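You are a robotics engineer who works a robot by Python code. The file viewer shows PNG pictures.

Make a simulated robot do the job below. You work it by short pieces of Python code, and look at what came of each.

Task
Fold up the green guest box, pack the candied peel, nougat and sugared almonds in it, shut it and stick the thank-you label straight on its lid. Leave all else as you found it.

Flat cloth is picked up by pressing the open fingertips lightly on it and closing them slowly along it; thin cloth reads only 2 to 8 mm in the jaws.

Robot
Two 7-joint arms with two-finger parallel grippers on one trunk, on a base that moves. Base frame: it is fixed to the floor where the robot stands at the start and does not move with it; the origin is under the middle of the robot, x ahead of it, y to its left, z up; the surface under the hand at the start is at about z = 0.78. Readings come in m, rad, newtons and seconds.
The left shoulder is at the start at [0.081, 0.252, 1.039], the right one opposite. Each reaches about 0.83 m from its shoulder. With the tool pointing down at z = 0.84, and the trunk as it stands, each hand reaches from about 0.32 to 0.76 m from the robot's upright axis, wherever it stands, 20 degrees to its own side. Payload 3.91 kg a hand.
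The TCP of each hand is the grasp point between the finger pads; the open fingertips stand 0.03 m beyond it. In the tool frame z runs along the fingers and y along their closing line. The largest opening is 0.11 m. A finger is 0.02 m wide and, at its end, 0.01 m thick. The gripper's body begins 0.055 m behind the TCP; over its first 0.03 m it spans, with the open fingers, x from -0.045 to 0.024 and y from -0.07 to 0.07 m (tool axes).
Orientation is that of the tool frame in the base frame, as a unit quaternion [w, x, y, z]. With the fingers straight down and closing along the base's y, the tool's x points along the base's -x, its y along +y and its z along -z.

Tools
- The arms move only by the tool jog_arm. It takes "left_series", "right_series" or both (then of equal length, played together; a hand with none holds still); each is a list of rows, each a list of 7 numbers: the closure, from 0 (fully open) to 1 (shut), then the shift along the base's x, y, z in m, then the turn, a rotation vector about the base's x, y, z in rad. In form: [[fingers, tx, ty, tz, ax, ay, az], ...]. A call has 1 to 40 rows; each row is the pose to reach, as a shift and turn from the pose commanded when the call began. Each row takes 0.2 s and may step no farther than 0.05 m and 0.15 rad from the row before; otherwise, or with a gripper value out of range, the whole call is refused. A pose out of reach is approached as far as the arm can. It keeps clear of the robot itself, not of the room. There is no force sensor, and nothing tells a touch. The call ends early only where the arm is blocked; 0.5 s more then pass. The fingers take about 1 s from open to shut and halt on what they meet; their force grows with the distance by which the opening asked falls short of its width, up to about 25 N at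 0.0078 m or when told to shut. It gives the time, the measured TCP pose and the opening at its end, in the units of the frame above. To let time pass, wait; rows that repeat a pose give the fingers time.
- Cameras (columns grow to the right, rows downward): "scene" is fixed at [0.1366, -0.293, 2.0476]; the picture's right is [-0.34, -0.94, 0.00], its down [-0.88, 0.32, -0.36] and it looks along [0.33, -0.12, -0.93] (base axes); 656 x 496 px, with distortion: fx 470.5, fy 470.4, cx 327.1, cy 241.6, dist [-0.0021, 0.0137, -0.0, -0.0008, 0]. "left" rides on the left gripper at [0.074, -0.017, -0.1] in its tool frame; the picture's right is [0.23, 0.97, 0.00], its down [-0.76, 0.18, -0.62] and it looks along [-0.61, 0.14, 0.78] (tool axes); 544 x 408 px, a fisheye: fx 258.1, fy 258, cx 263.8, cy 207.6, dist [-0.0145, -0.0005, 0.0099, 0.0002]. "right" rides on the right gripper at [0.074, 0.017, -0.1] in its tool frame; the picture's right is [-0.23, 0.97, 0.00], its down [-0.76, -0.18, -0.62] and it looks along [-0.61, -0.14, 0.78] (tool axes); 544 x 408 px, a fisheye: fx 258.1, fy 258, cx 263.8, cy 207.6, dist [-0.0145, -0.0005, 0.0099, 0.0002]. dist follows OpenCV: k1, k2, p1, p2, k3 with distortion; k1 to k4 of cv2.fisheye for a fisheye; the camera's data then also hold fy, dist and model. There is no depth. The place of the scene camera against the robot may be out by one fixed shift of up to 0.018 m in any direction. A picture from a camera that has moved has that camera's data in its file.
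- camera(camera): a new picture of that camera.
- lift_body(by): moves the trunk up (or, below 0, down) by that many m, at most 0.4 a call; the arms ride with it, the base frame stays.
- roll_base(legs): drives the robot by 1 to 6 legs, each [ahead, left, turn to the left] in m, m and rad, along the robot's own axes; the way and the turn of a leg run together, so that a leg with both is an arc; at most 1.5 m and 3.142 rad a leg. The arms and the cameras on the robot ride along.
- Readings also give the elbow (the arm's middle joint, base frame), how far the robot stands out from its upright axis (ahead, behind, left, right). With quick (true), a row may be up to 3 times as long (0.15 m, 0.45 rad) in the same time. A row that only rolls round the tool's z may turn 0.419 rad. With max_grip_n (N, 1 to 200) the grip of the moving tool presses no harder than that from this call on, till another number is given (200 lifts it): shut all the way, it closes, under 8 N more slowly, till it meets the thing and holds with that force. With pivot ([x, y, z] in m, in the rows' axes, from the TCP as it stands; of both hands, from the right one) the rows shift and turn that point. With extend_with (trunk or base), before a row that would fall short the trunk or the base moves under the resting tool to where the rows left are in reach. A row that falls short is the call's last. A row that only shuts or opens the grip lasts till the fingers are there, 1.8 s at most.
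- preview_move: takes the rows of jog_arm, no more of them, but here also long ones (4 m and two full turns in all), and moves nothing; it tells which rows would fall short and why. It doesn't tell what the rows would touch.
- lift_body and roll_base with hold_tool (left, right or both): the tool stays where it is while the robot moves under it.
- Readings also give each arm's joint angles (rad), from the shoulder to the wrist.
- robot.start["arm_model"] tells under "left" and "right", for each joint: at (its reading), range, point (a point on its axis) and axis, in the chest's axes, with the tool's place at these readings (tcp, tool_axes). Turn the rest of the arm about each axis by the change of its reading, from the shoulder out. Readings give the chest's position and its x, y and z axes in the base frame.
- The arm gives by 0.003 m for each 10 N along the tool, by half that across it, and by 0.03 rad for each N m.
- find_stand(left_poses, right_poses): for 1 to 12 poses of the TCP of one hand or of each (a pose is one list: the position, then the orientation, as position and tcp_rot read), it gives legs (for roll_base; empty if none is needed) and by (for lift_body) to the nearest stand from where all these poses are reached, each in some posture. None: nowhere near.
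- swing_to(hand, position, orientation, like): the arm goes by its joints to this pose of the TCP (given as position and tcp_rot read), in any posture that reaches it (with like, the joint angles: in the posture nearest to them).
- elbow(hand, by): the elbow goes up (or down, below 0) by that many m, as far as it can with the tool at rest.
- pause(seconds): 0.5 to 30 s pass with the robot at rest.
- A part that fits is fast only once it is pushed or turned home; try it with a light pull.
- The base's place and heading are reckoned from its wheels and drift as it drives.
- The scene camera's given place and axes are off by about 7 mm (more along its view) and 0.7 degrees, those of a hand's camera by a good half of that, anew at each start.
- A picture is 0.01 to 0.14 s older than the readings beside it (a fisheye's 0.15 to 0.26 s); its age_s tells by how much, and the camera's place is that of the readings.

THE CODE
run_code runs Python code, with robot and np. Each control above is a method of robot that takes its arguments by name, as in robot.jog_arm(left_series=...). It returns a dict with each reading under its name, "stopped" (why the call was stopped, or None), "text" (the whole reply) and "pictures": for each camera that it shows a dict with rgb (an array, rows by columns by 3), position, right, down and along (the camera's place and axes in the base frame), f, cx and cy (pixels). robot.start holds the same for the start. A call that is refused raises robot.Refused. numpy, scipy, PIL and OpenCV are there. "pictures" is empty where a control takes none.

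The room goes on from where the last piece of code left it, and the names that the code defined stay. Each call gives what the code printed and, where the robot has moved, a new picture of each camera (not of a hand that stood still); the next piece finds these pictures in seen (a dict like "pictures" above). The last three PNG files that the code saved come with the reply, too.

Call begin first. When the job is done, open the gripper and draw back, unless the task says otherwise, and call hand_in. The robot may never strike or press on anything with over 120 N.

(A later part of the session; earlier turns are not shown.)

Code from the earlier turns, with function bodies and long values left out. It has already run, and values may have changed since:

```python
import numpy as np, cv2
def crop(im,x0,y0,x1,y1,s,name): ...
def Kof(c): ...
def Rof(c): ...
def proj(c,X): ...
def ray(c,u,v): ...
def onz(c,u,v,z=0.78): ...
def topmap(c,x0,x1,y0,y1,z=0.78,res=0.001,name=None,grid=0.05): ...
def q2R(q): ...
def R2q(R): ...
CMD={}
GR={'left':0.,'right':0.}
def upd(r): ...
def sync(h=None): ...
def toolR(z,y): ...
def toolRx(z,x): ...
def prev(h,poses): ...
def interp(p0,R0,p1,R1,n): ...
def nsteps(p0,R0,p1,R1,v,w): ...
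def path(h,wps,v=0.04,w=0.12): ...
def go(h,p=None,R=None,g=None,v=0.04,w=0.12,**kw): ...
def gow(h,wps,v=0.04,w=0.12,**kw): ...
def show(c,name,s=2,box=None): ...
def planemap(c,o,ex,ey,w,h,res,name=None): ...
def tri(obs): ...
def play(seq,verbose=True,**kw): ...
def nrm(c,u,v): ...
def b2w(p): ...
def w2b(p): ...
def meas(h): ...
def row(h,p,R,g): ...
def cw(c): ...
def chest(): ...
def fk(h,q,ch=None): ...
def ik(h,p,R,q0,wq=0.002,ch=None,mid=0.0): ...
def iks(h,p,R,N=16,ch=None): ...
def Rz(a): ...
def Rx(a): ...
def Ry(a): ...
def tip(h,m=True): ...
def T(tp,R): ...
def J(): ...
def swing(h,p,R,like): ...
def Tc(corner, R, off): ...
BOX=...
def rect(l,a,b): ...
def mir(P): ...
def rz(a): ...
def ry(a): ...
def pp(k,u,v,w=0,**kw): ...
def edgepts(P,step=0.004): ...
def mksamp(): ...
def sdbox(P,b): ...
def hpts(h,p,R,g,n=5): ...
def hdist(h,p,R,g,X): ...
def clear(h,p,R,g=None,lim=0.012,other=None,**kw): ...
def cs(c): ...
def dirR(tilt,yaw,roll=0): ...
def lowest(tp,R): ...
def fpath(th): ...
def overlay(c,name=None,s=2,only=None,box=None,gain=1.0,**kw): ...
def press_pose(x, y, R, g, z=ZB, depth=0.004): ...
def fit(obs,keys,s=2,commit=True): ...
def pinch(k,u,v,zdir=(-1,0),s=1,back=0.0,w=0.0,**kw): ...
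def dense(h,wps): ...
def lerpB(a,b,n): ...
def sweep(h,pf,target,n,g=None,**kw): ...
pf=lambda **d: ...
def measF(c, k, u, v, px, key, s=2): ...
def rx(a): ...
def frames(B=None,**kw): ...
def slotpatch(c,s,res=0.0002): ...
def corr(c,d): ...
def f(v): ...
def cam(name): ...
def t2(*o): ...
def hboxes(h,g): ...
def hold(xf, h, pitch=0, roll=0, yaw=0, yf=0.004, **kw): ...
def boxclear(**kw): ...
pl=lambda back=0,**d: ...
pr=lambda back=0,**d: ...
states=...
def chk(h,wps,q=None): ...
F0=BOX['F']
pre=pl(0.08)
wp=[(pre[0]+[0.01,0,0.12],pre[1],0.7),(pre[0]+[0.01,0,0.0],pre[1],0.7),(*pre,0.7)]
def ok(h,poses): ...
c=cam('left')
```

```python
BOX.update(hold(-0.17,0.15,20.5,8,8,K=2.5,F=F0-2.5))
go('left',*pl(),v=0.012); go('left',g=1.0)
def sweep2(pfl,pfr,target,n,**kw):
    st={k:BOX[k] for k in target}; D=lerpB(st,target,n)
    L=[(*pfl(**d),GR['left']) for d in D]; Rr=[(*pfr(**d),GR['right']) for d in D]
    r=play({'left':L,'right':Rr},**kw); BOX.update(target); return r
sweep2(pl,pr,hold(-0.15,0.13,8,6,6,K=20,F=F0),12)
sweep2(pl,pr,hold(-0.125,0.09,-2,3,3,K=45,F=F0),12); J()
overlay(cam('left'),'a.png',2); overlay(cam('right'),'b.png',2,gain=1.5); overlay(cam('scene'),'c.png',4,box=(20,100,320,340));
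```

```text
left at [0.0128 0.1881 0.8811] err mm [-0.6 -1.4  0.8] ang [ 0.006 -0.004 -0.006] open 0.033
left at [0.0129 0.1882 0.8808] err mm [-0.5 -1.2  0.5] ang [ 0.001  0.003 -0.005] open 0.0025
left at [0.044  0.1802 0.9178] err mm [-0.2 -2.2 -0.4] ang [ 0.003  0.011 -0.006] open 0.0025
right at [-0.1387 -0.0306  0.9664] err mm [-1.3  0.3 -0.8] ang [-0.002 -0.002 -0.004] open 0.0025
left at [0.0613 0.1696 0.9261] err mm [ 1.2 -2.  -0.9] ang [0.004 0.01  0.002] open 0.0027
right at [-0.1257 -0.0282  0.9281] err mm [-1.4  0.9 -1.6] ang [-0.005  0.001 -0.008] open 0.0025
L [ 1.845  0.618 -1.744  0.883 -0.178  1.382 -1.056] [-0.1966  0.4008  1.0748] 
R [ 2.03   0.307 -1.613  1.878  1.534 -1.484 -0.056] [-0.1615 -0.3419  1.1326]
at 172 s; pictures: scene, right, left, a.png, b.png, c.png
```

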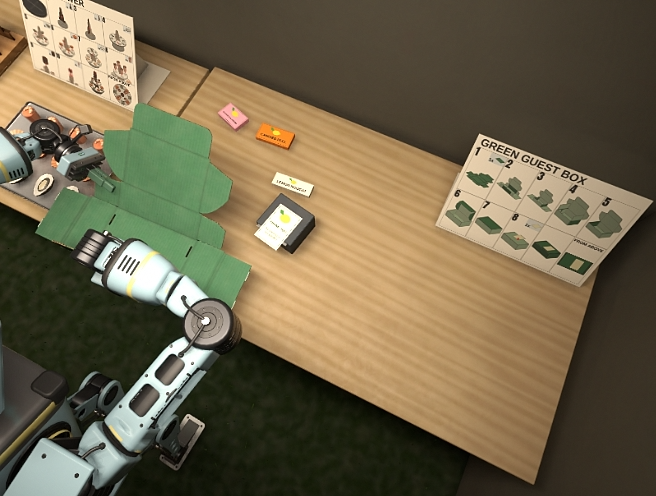

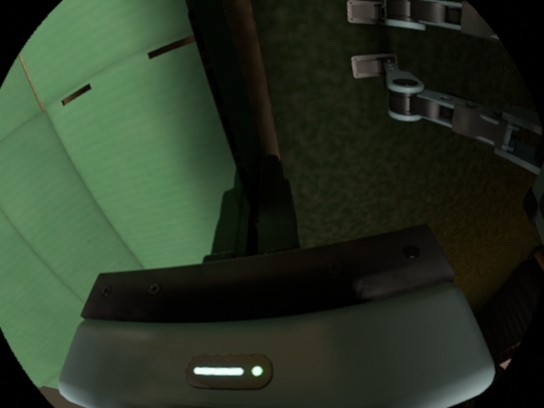

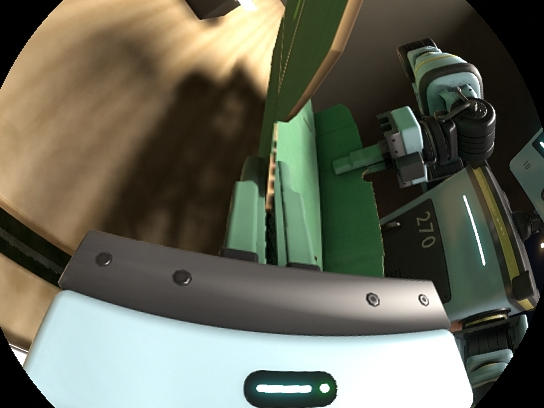

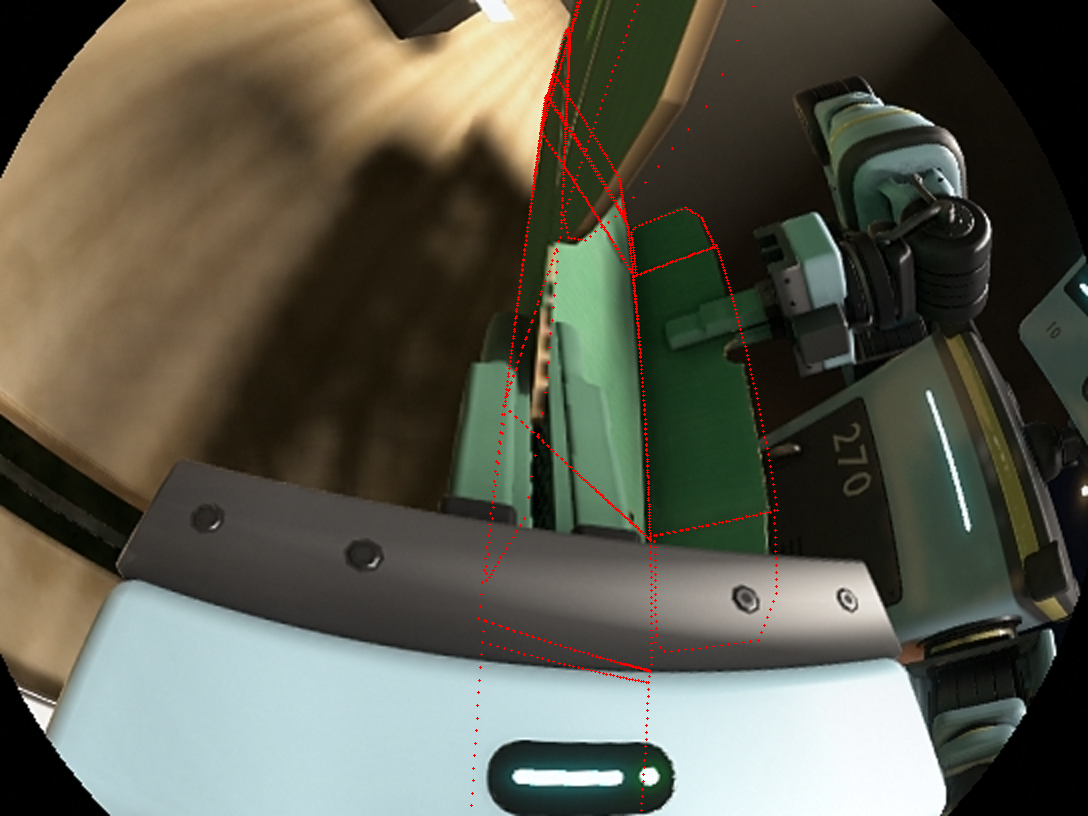

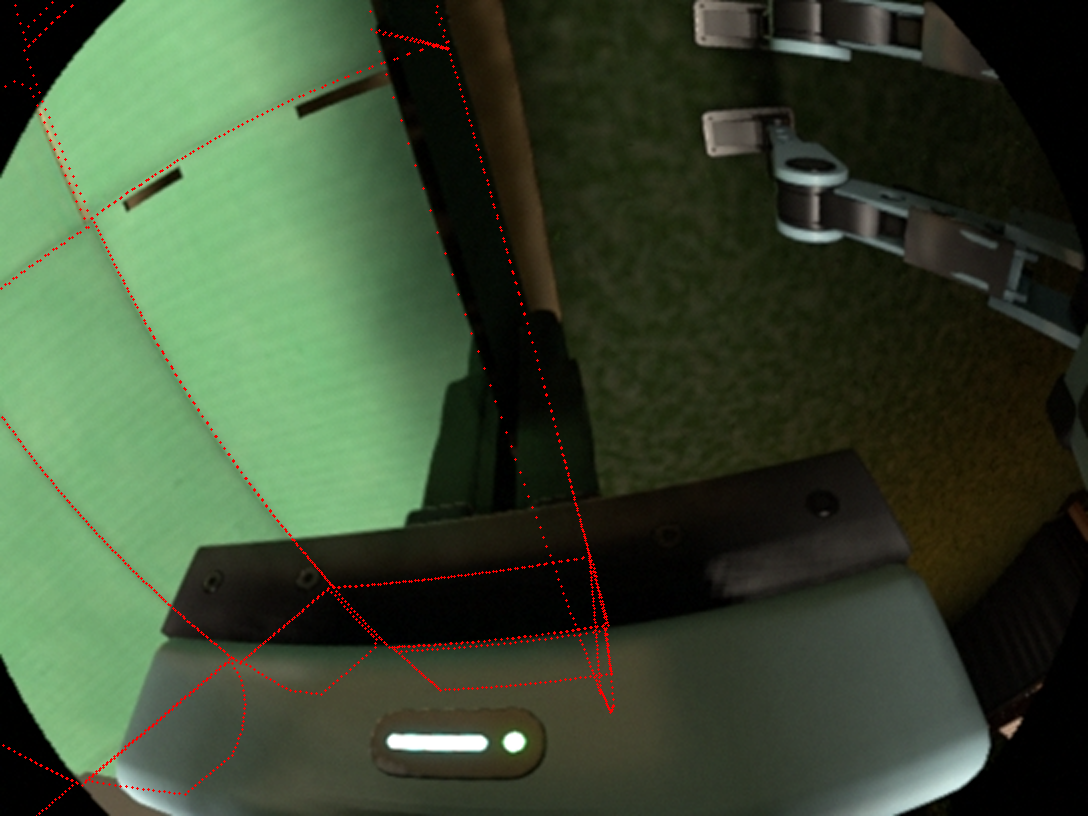

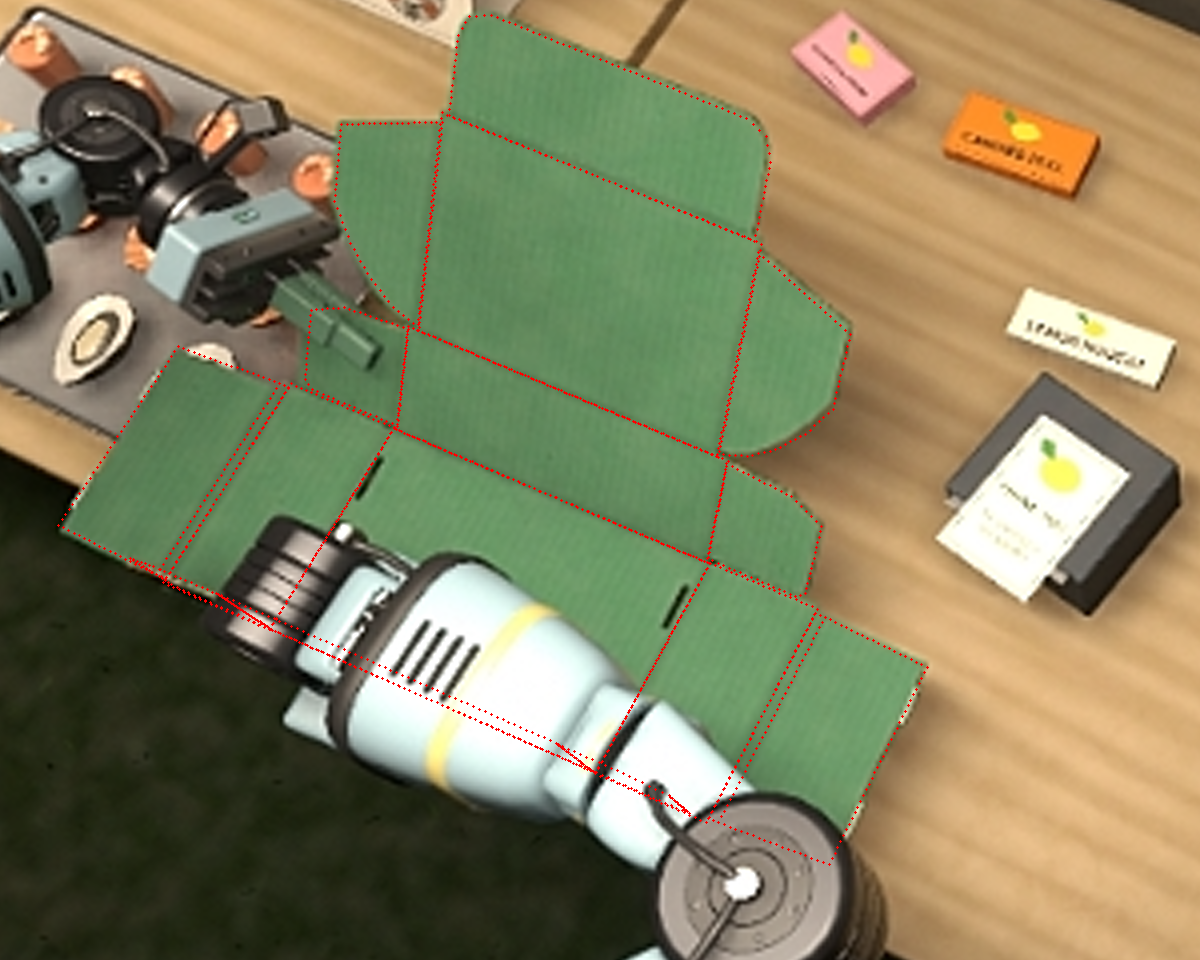

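```python
sweep2(pl,pr,hold(-0.108,0.03,-2,0,0,K=70,F=F0),14)
sweep2(pl,pr,hold(-0.105,0.0005,0,0,0,K=85,F=F0),10); J()
go('right',g=0.6)
gow('right',[(CMD['right'][0]+[0,0,0.075],None),([-0.12,-0.30,0.95],dirR(15,90),0.0)])
overlay(cam('left'),'a.png',2); overlay(cam('right'),'b.png',2,gain=1.5); overlay(cam('scene'),'c.png',4,box=(20,100,320,340));
```

```text
left at [0.0658 0.1623 0.8721] err mm [ 1.2 -1.7  0.8] ang [0.001 0.007 0.001] open 0.0029
right at [-0.1102 -0.0261  0.8701] err mm [-1.1 -0.1 -1.3] ang [-0.003  0.004 -0.005] open 0.0025
left at [0.0549 0.1622 0.8401] err mm [-0.1 -1.8  1.1] ang [-0.     0.005  0.   ] open 0.0029
right at [-0.1042 -0.0254  0.8414] err mm [-0.3  0.6 -0.5] ang [-0.002 -0.001 -0.007] open 0.0025
L [ 1.646  0.621 -1.621  0.906 -0.274  1.189 -1.805] [-0.2158  0.4029  1.0237] 
R [ 1.89   0.248 -1.71   1.705  1.417 -1.422 -0.096] [-0.1621 -0.3218  1.0828]
right at [-0.1045 -0.0253  0.8414] err mm [-0.5  0.7 -0.5] ang [-0.005 -0.003 -0.007] open 0.0432
right at [-0.1212 -0.3001  0.9502] err mm [-1.2 -0.1  0.2] ang [-0.001  0.004 -0.002] open 0.1097
at 180 s; pictures: scene, right, left, a.png, b.png, c.png
```

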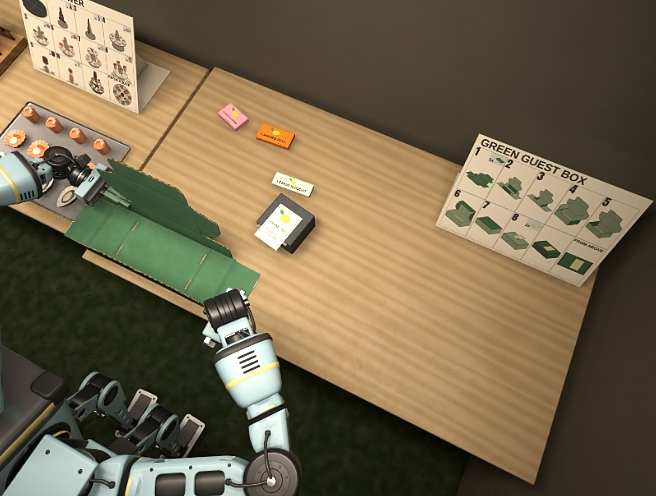

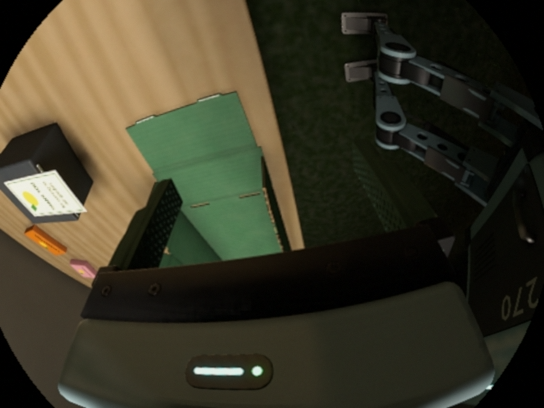

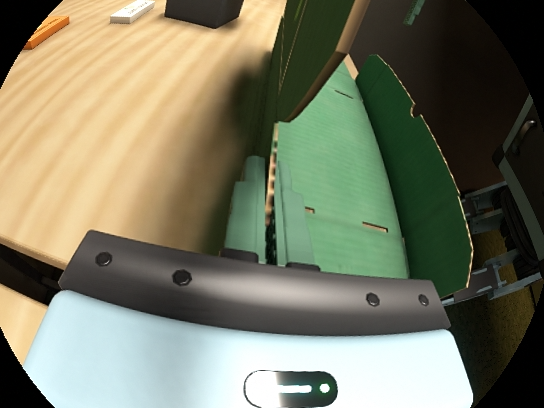

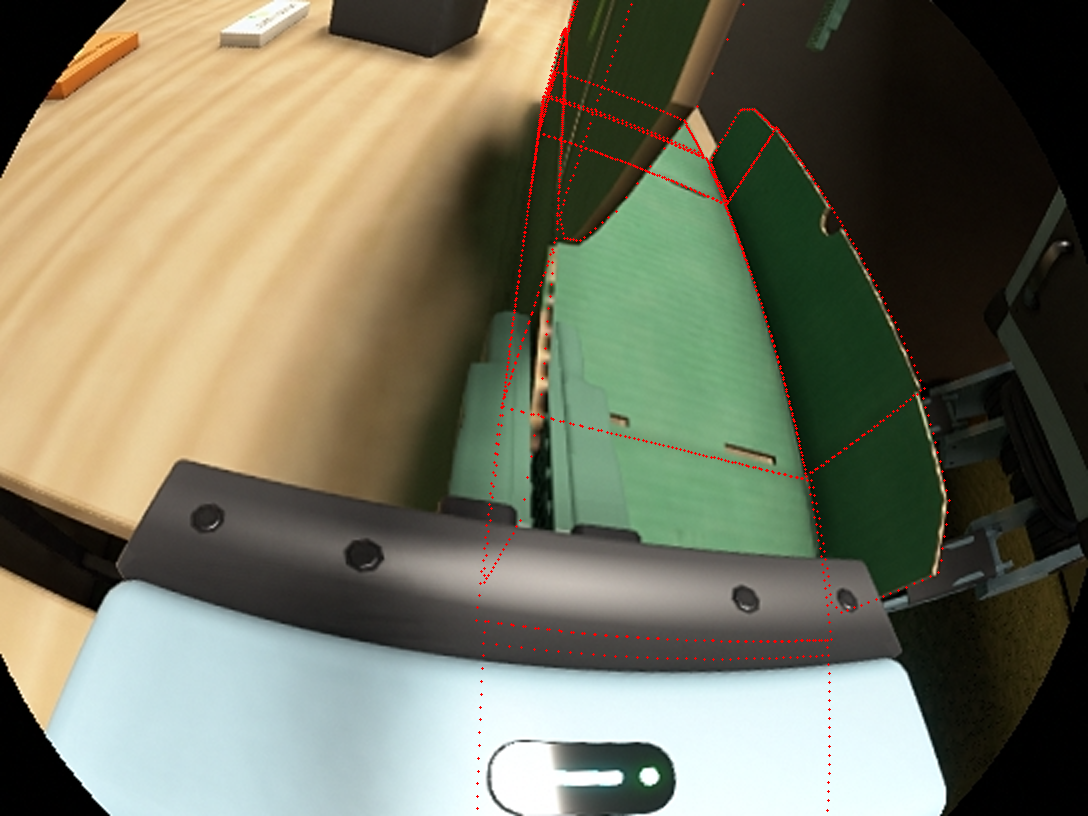

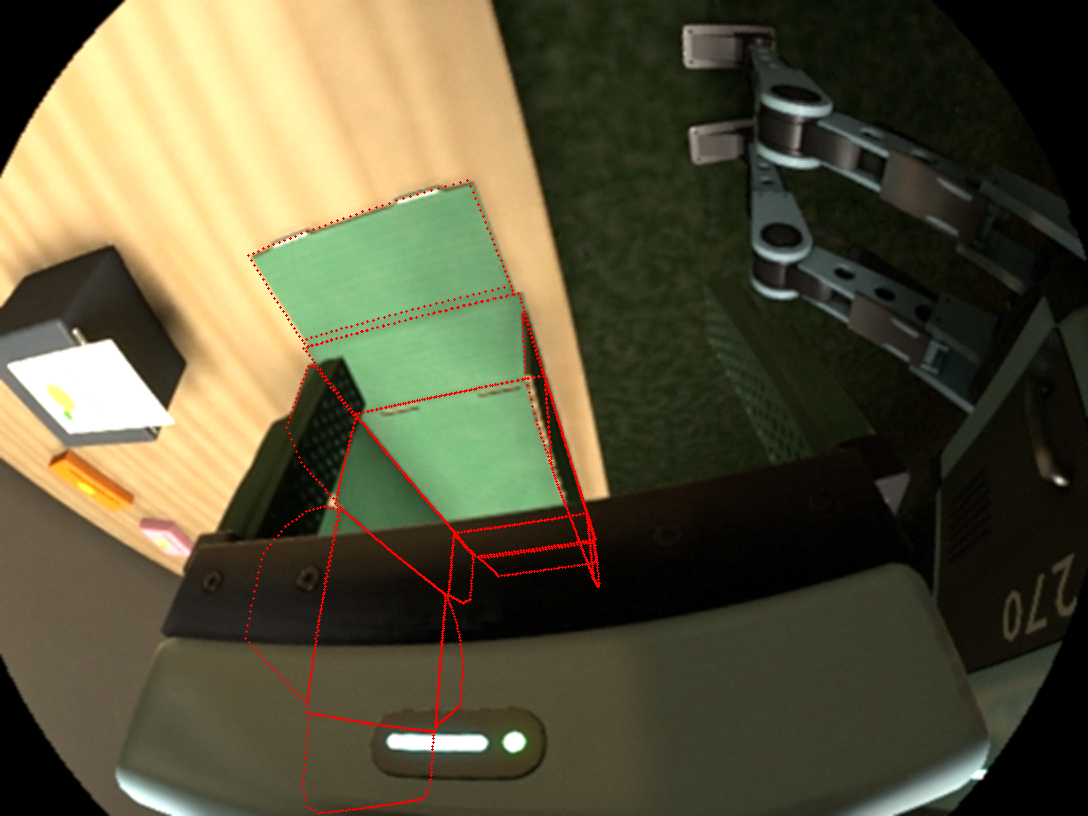

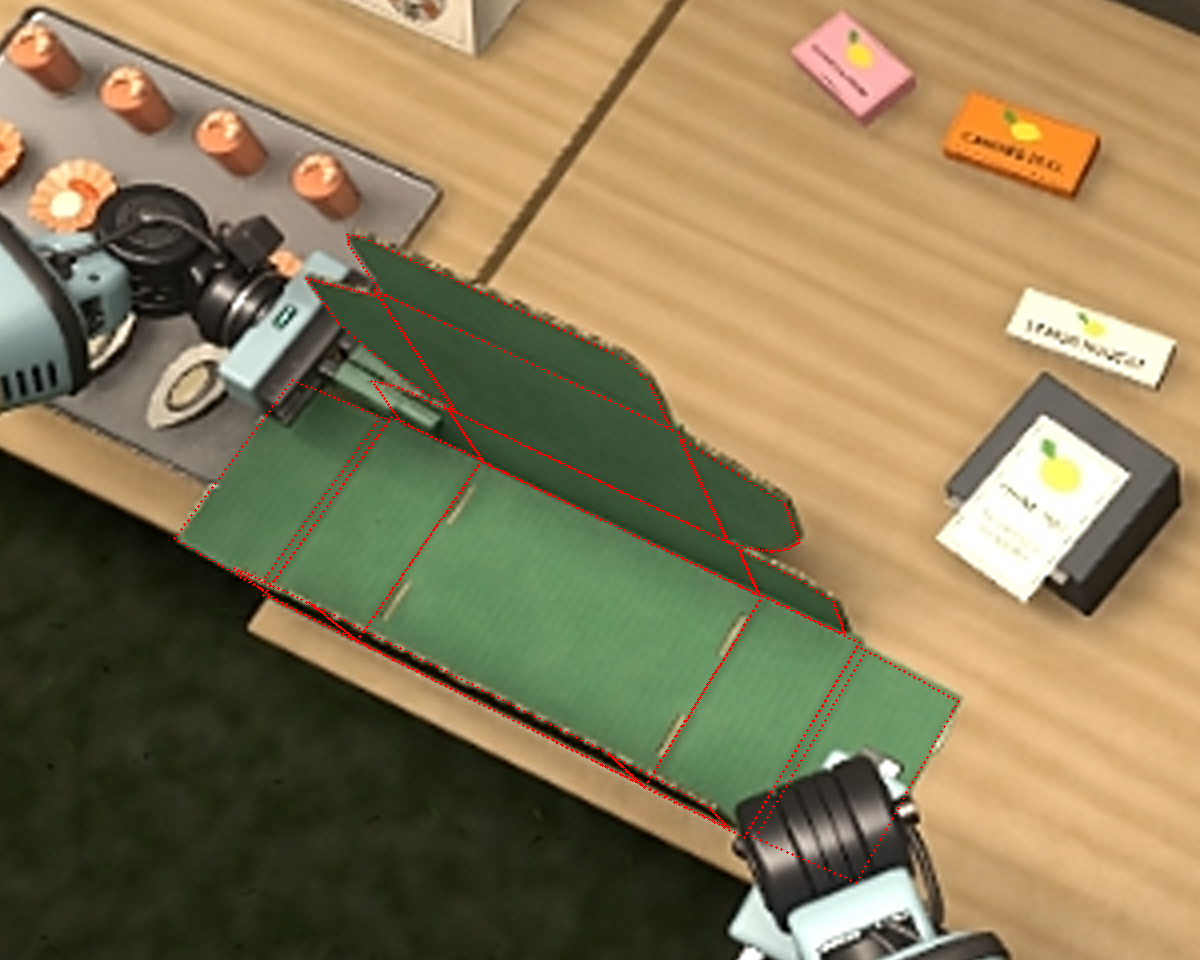

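```python
go('right',[-0.06,-0.32,0.93],dirR(45,90),0.0)
assert ok('left',[pl(K=k) for k in (100,115,129)])
sweep('left',pl,dict(K=129),11); c129=cam('right'); J()
sweep('left',pl,dict(K=91),8); go('left',g=0.7)
overlay(c129,'a.png',2,gain=1.3,K=129); overlay(cam('right'),'b.png',2,gain=1.3); overlay(cam('left'),'c.png',2);
```

```text
right at [-0.061  -0.3192  0.9285] err mm [-1.   0.8 -1.5] ang [-0.001  0.    -0.002] open 0.1097
left at [0.0139 0.1632 0.8282] err mm [-0.  -0.8  1.8] ang [-0.001  0.001  0.01 ] open 0.0029
L [ 1.393  0.843 -1.367  1.342 -0.34   0.798 -2.559] [-0.2799  0.4613  0.9963] 
R [ 1.744  1.201 -1.408  1.696  2.197 -1.161 -1.283] [-0.3446 -0.5676  1.0989]
left at [0.0481 0.1632 0.8407] err mm [-0.9 -0.8  1.5] ang [0.003 0.002 0.002] open 0.0022
left at [0.0492 0.1622 0.839 ] err mm [ 0.2 -1.9 -0.2] ang [0.004 0.002 0.004] open 0.0334
at 187 s; pictures: scene, right, left, a.png, b.png, c.png
```

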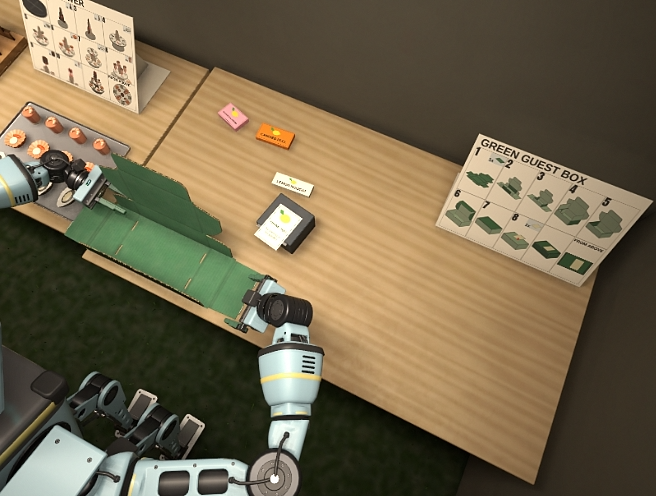

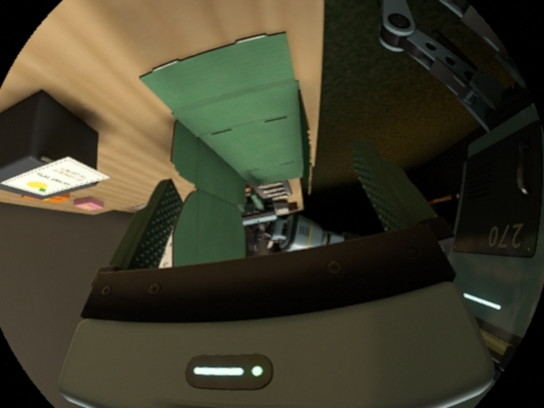

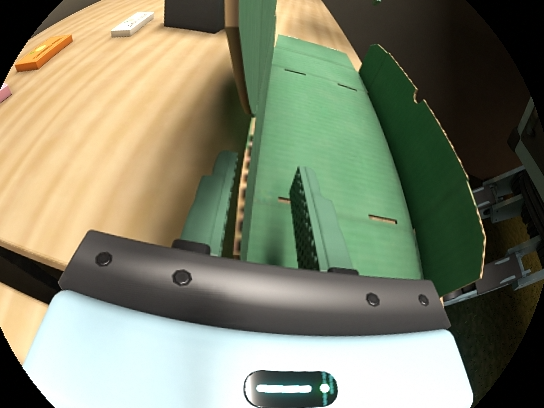

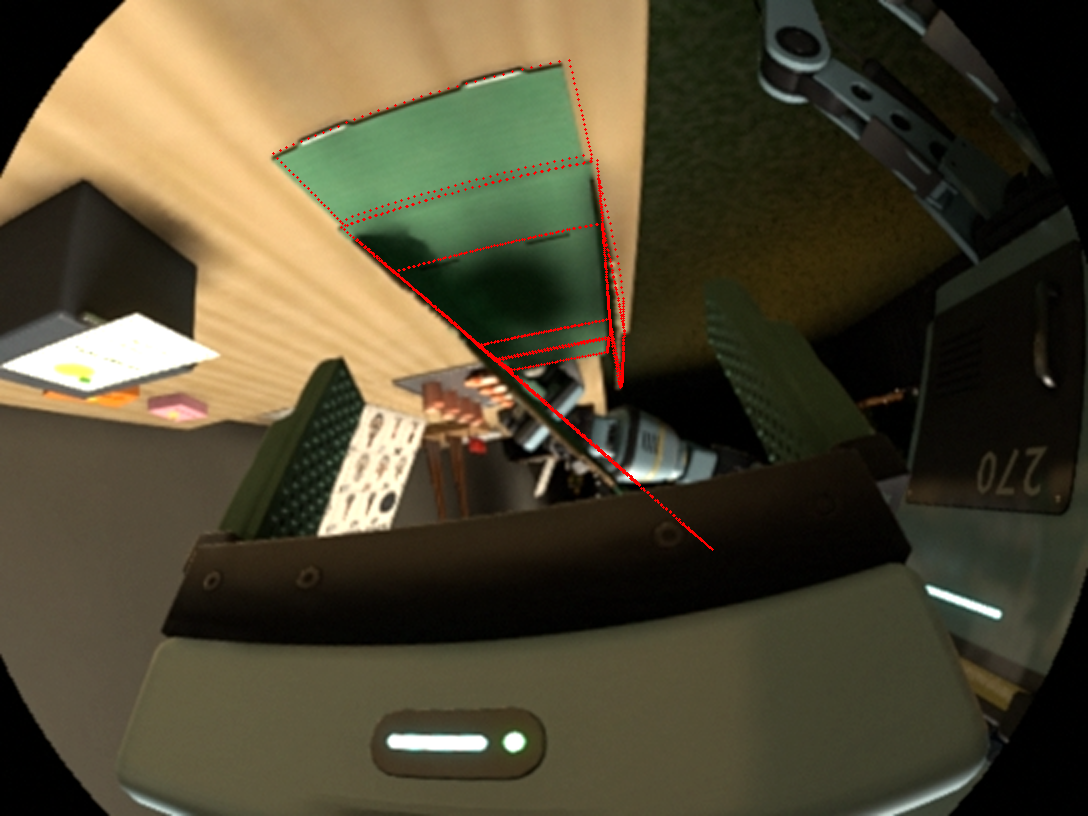

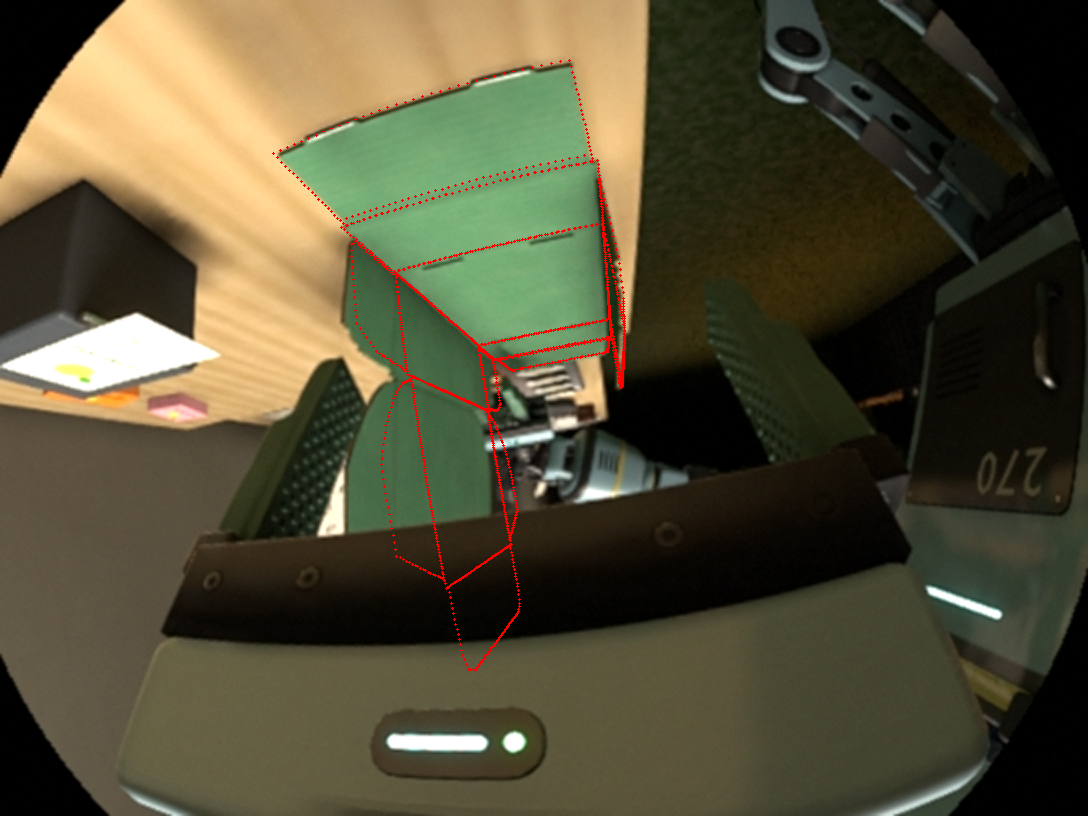

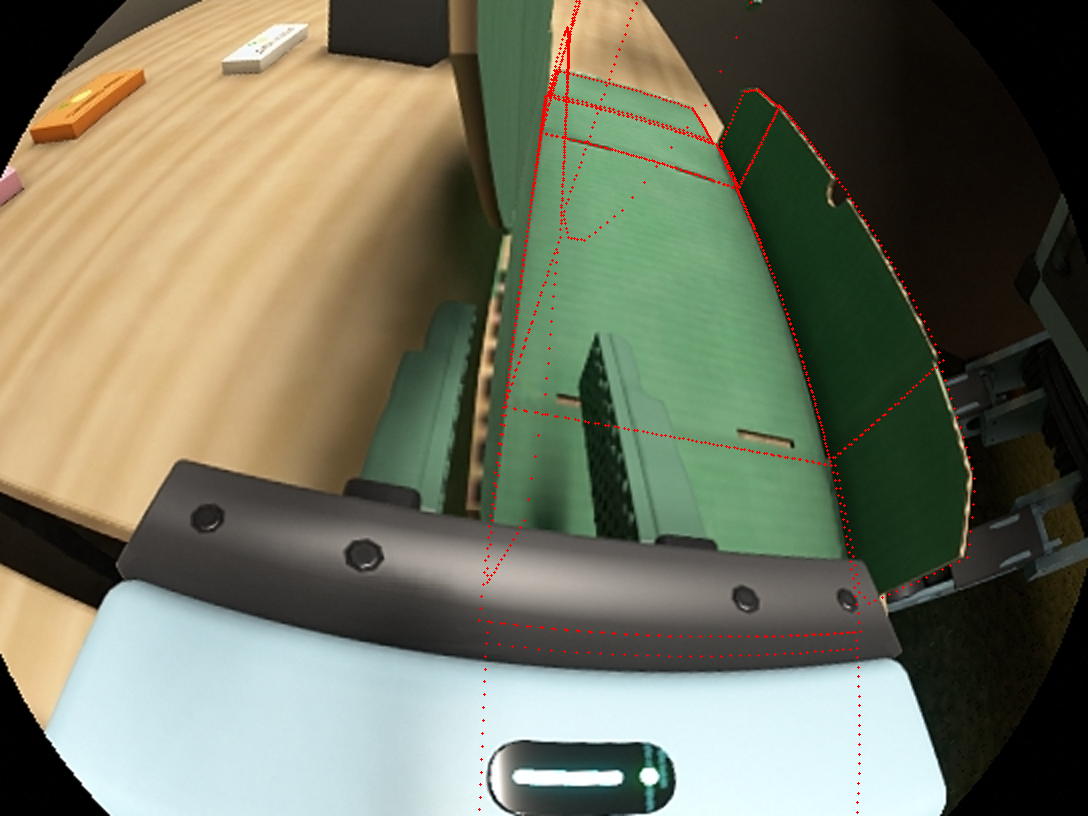

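```python
cR=cam('right'); cL=cam('left')
print(measF(cL,'KL',(0.0,0.048),(-0.077,-0.073),(495,320),'K'))
print(fit([(cR,'KR',(0.072,0.061),(343,322)),(cR,'KR',(0,0.078),(391,377)),(cL,'KL',(0,-0.078),(505,234))],['K'],commit=False))
aa=np.radians(27)
pl=lambda back=0,**d: pinch('KL',0.012,-0.047,zdir=(-np.cos(aa),np.sin(aa)),s=1,back=back,**d)
for k in (84,120,130,136,140): print(k,clear('left',*pl(K=k),g=1,K=k))
print(ok('left',[pl(K=k) for k in (84,100,115,138)]))
```

```text
(np.float64(0.692071316652701), np.float64(81.0))
{'K': 80.705} res px [-1.4  2.  -1.  -1.   0.9 -1.4]
{'K': 80.70504807942757}
84 {'K': (5.8, 'tip+'), 'KL': (-1.2, 'root+'), 'DL': (9.1, 'cam')}
120 {'K': (5.8, 'tip+'), 'KL': (-1.2, 'tip-'), 'DL': (9.1, 'cam')}
130 {'K': (5.8, 'tip+'), 'KL': (-1.2, 'root-'), 'IL': (11.5, 'body'), 'DL': (9.1, 'cam')}
136 {'K': (5.8, 'tip+'), 'KL': (-1.2, 'root-'), 'RL': (8.3, 'body'), 'IL': (2.6, 'body'), 'DL': (9.1, 'cam'), 'tray': 11.1}
140 {'K': (5.8, 'tip+'), 'KL': (-1.2, 'root-'), 'SL': (10.0, 'body'), 'RL': (4.5, 'body'), 'IL': (-1.7, 'body'), 'DL': (9.1, 'cam'), 'table': 11.6, 'tray': 4.4}
True
at 187 s; pictures: scene
```

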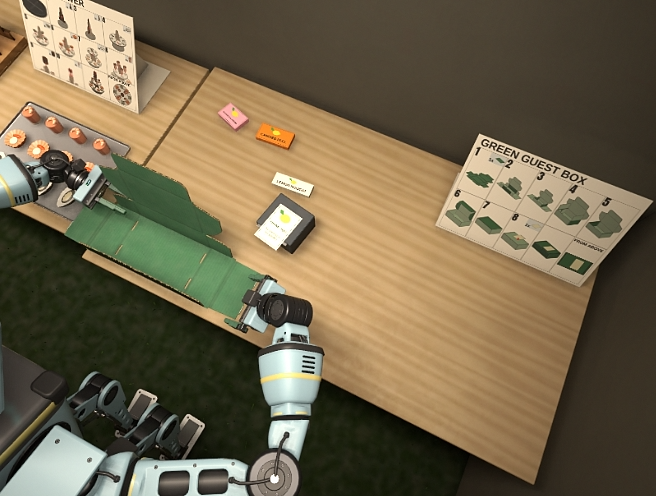

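```python
BOX['K']=81
go('left',*pl(),g=0.7,v=0.01,w=0.05); go('left',g=1.0)
sweep('left',pl,dict(K=140),14); c129=cam('right'); upd(robot.pause(seconds=1.0))
sweep('left',pl,dict(K=90),10); go('left',g=0.7)
overlay(c129,'a.png',2,gain=1.3,K=140); overlay(cam('right'),'b.png',2,gain=1.3); overlay(cam('left'),'c.png',2);
```

```text
left at [0.06   0.1586 0.8432] err mm [ 0.5 -1.6  1.4] ang [ 0.005 -0.001  0.006] open 0.0334
left at [0.0599 0.1587 0.8432] err mm [ 0.4 -1.6  1.4] ang [ 0.005 -0.001  0.006] open 0.0023
left at [0.0053 0.1584 0.8231] err mm [ 1.8 -1.8  2.2] ang [0.008 0.015 0.006] open 0.0031
left at [0.0509 0.1608 0.8429] err mm [0.9 0.6 0.4] ang [0.003 0.001 0.002] open 0.0024
left at [0.0508 0.1608 0.8429] err mm [0.8 0.6 0.4] ang [ 0.003  0.002 -0.   ] open 0.0334
at 197 s; pictures: scene, left, a.png, b.png, c.png
```

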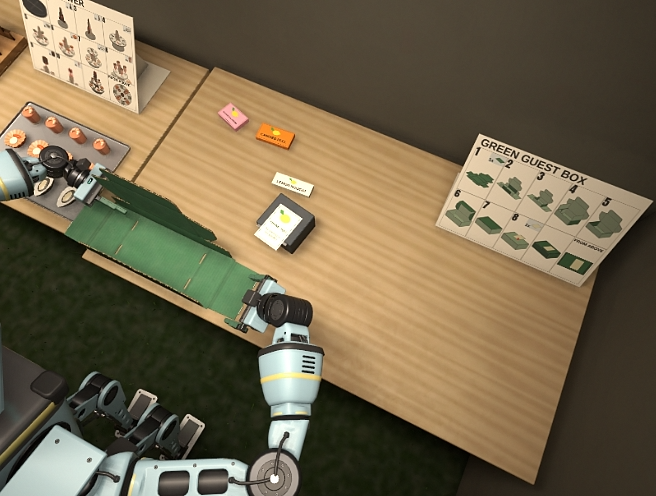

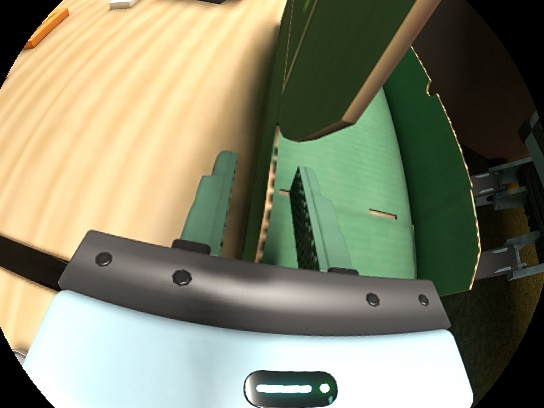

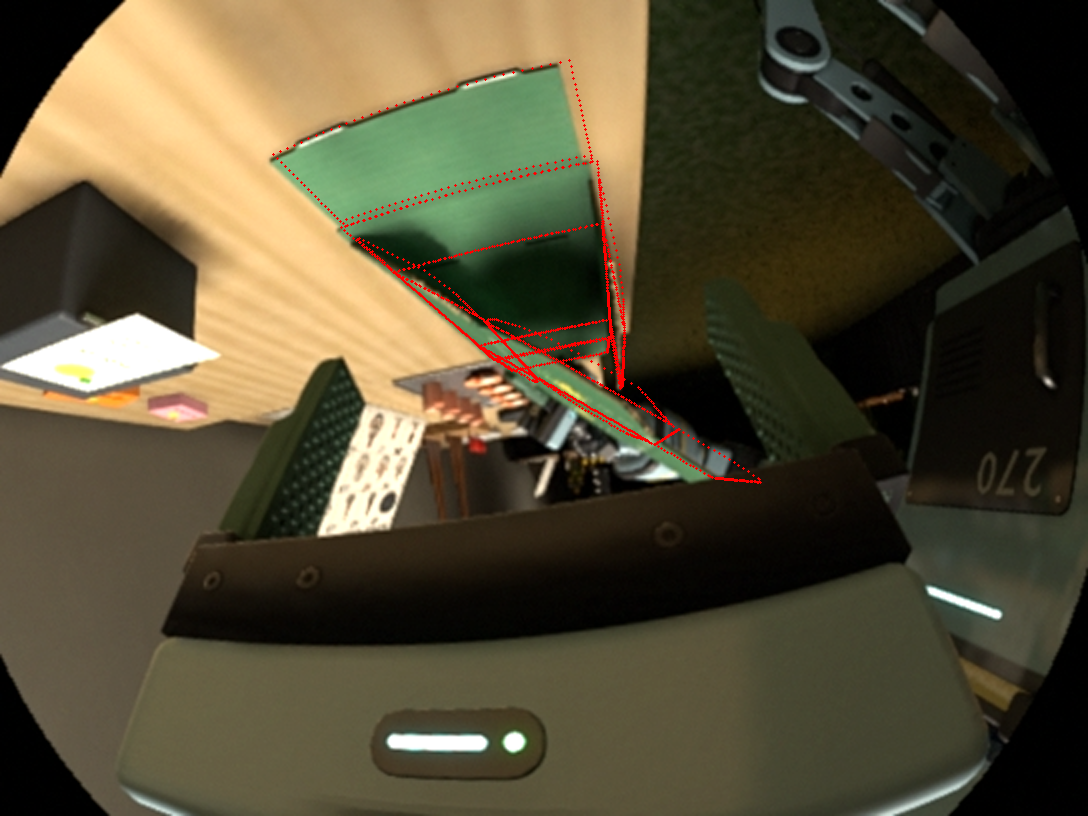

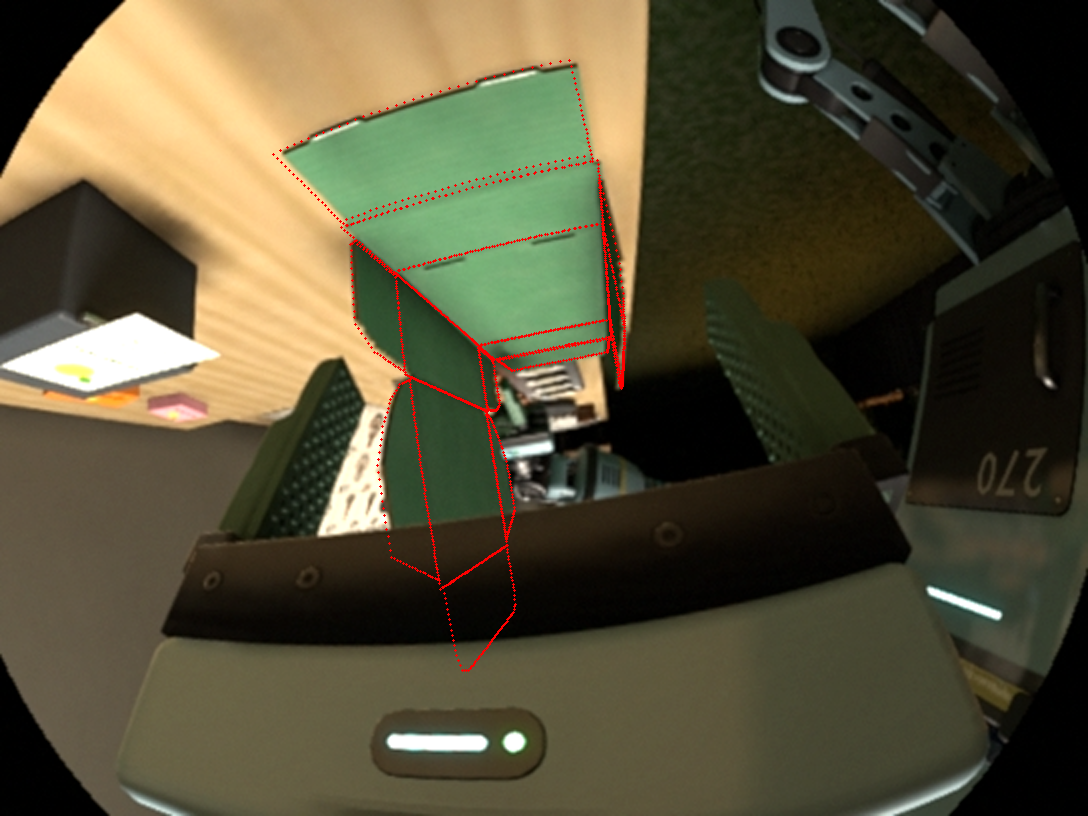

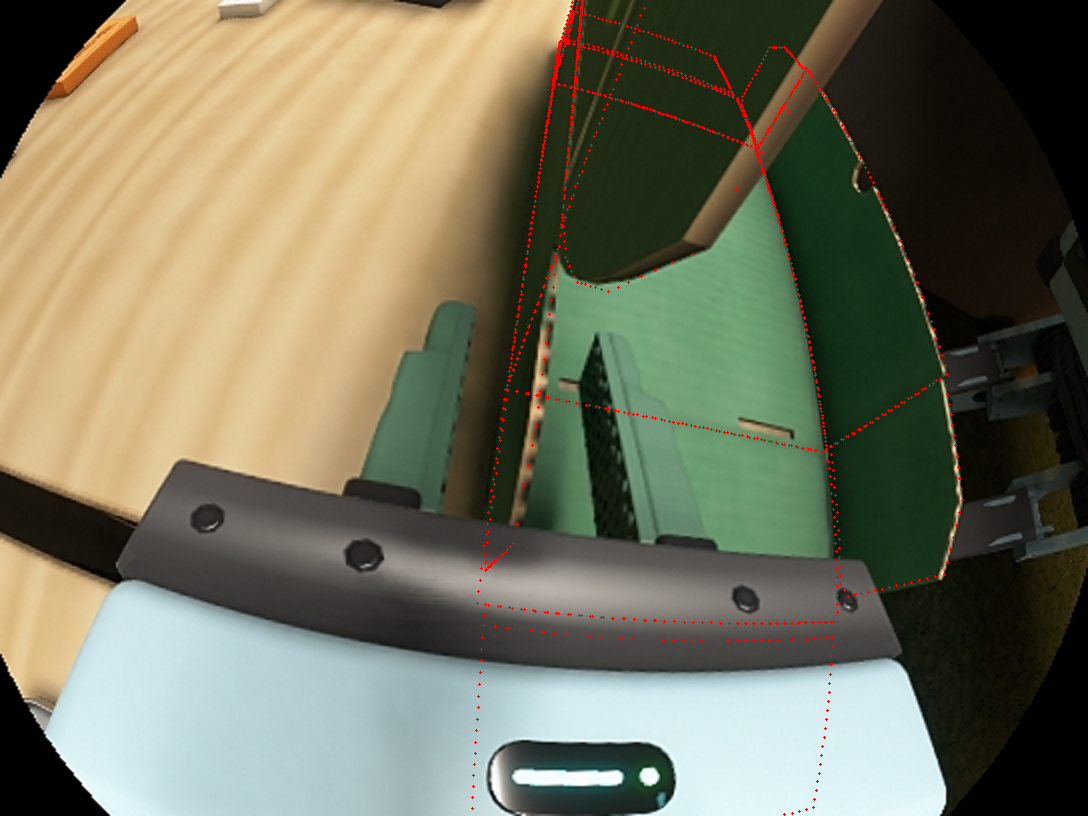

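```python
go('left',*pl(0.075),v=0.02); go('left',g=1.0)
gow('right',[([-0.11,-0.22,0.97],dirR(0,90),0.7),(*pr(0.08),0.7),(*pr(),0.7)],v=0.03); go('right',g=1.0)
def push(k,u,v,R,side=-1,gap=0.0,**kw):
    """closed fingertip touching face 'side' (-1 outer) of panel k, tip centre over (u,v)"""
    o,Rk=frames(**kw)[k]; nn=Rk[:,2]*side
    sup=max(-nn@R.apply([a,b,0]) for a in(-.0093,.0093) for b in(-.0093,.0093))
    return T(o+Rk@np.array([u,v,0])+nn*(sup+0.0014+gap),R),R
RLp=toolRx([0,-0.8,-0.6],[0,0,1]); RRp=toolRx([0,0.8,-0.6],[0,0,1])
pk=lambda gap=0,u=0.05,**d: push('KL',u,-0.033,RLp,gap=gap,**d)
for a in (0,10,30,60,90,120,140): print(a,clear('left',*pk(KL=a),KL=a))
wp=[pk(0.012,0.10),pk(0.008)]
print([clear('left',p,R) for p,R,g in path('left',wp,0.015)]); print(ok('left',wp+[pk(KL=a) for a in (45,90,140)]))
```

```text
left at [0.05   0.226  0.8772] err mm [-0.  -1.1  0.6] ang [ 0.003  0.002 -0.   ] open 0.0334
left at [0.0503 0.2258 0.8773] err mm [ 0.3 -1.2  0.7] ang [ 0.003  0.002 -0.   ] open 0.0
right at [-0.106  -0.025   0.8406] err mm [-2.1  1.  -1.3] ang [-0.007 -0.002 -0.005] open 0.0329
right at [-0.1043 -0.0253  0.8422] err mm [-0.4  0.7  0.3] ang [-0.005 -0.003 -0.007] open 0.0031
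0 {'KL': (-4.0, 'root+')}
10 {'KL': (-0.2, 'tip+')}
30 {'KL': (0.4, 'tip+')}
60 {'KL': (-0.4, 'tip+'), 'DL': (6.7, 'cam')}
90 {'KL': (-0.2, 'tip-')}
120 {'KL': (-0.4, 'tip-'), 'DL': (3.0, 'body')}
140 {'KL': (-0.6, 'tip-'), 'lid': (11.0, 'cam'), 'DL': (-7.0, 'body')}
[{}, {'KL': (11.7, 'tip+')}, {}, {}, {}, {'KL': (9.5, 'tip+')}, {'KL': (8.5, 'tip+')}, {'KL': (4.0, 'root+')}]
True
at 203 s; pictures: scene, right, left
```

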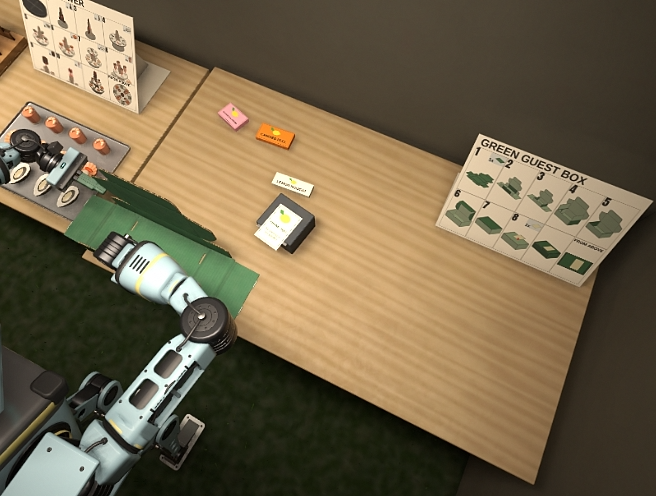

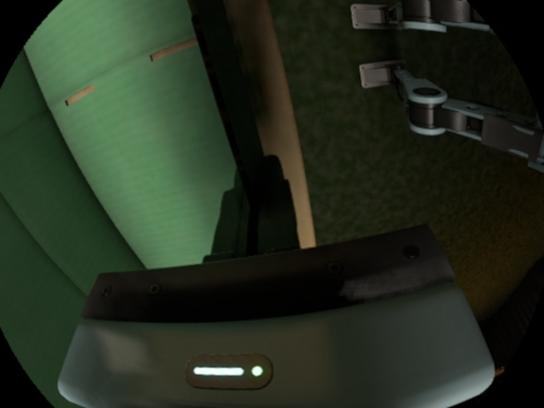

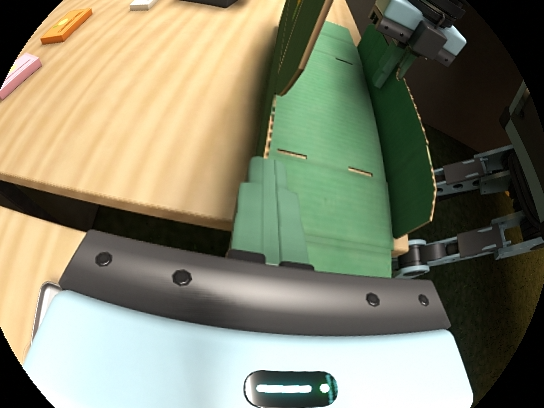

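```python
def earR(side,back,a):
    s=1 if side=='L' else -1
    R0=toolRx([0,-s*np.cos(np.radians(30)),-0.5],[0,0,1])
    yaw=np.interp(a,[0,20,90,145],[-4,-4,8,26])*s*(1 if back else -1)
    return Rz(yaw+BOX['yaw'])*R0
def pe(k):
    sv=-1 if k in('KL','FR') else 1
    return lambda gap=0,u=0.05,**d: push(k,u,sv*0.033,earR(k[1],k[0]=='K',d.get(k,BOX[k])),gap=gap,**d)
pk=pe('KL')
for a in (0,10,30,45,60,75,90,120,140,148): print(a,clear('left',*pk(KL=a),KL=a))
wp=[pk(0.012,0.10),pk(0.008)]
assert ok('left',wp+[pk(KL=a) for a in (45,90,140)])
gow('left',wp+[pk()],v=0.015)
sweep('left',pk,dict(KL=90),12); c90=cam('left')
overlay(c90,'a.png',2); overlay(cam('right'),'b.png',2,gain=1.5);
```

```text
0 {'KL': (-1.5, 'root+')}
10 {'KL': (-0.5, 'tip+')}
30 {'KL': (-0.2, 'tip+')}
45 {'KL': (0.5, 'tip+')}
60 {'KL': (-0.2, 'tip+')}
75 {'KL': (0.3, 'tip+')}
90 {'KL': (0.2, 'tip+')}
120 {'KL': (0.4, 'tip-')}
140 {'KL': (0.1, 'tip-')}
148 {'KL': (-0.2, 'tip-')}
left at [0.0632 0.1974 0.8309] err mm [0.4 0.  1. ] ang [ 0.004 -0.003  0.003] open 0.0
left at [-0.0031  0.1553  0.8306] err mm [0.5 0.7 0.7] ang [ 0.012 -0.004  0.004] open 0.0
at 208 s; pictures: scene, left, a.png, b.png
```

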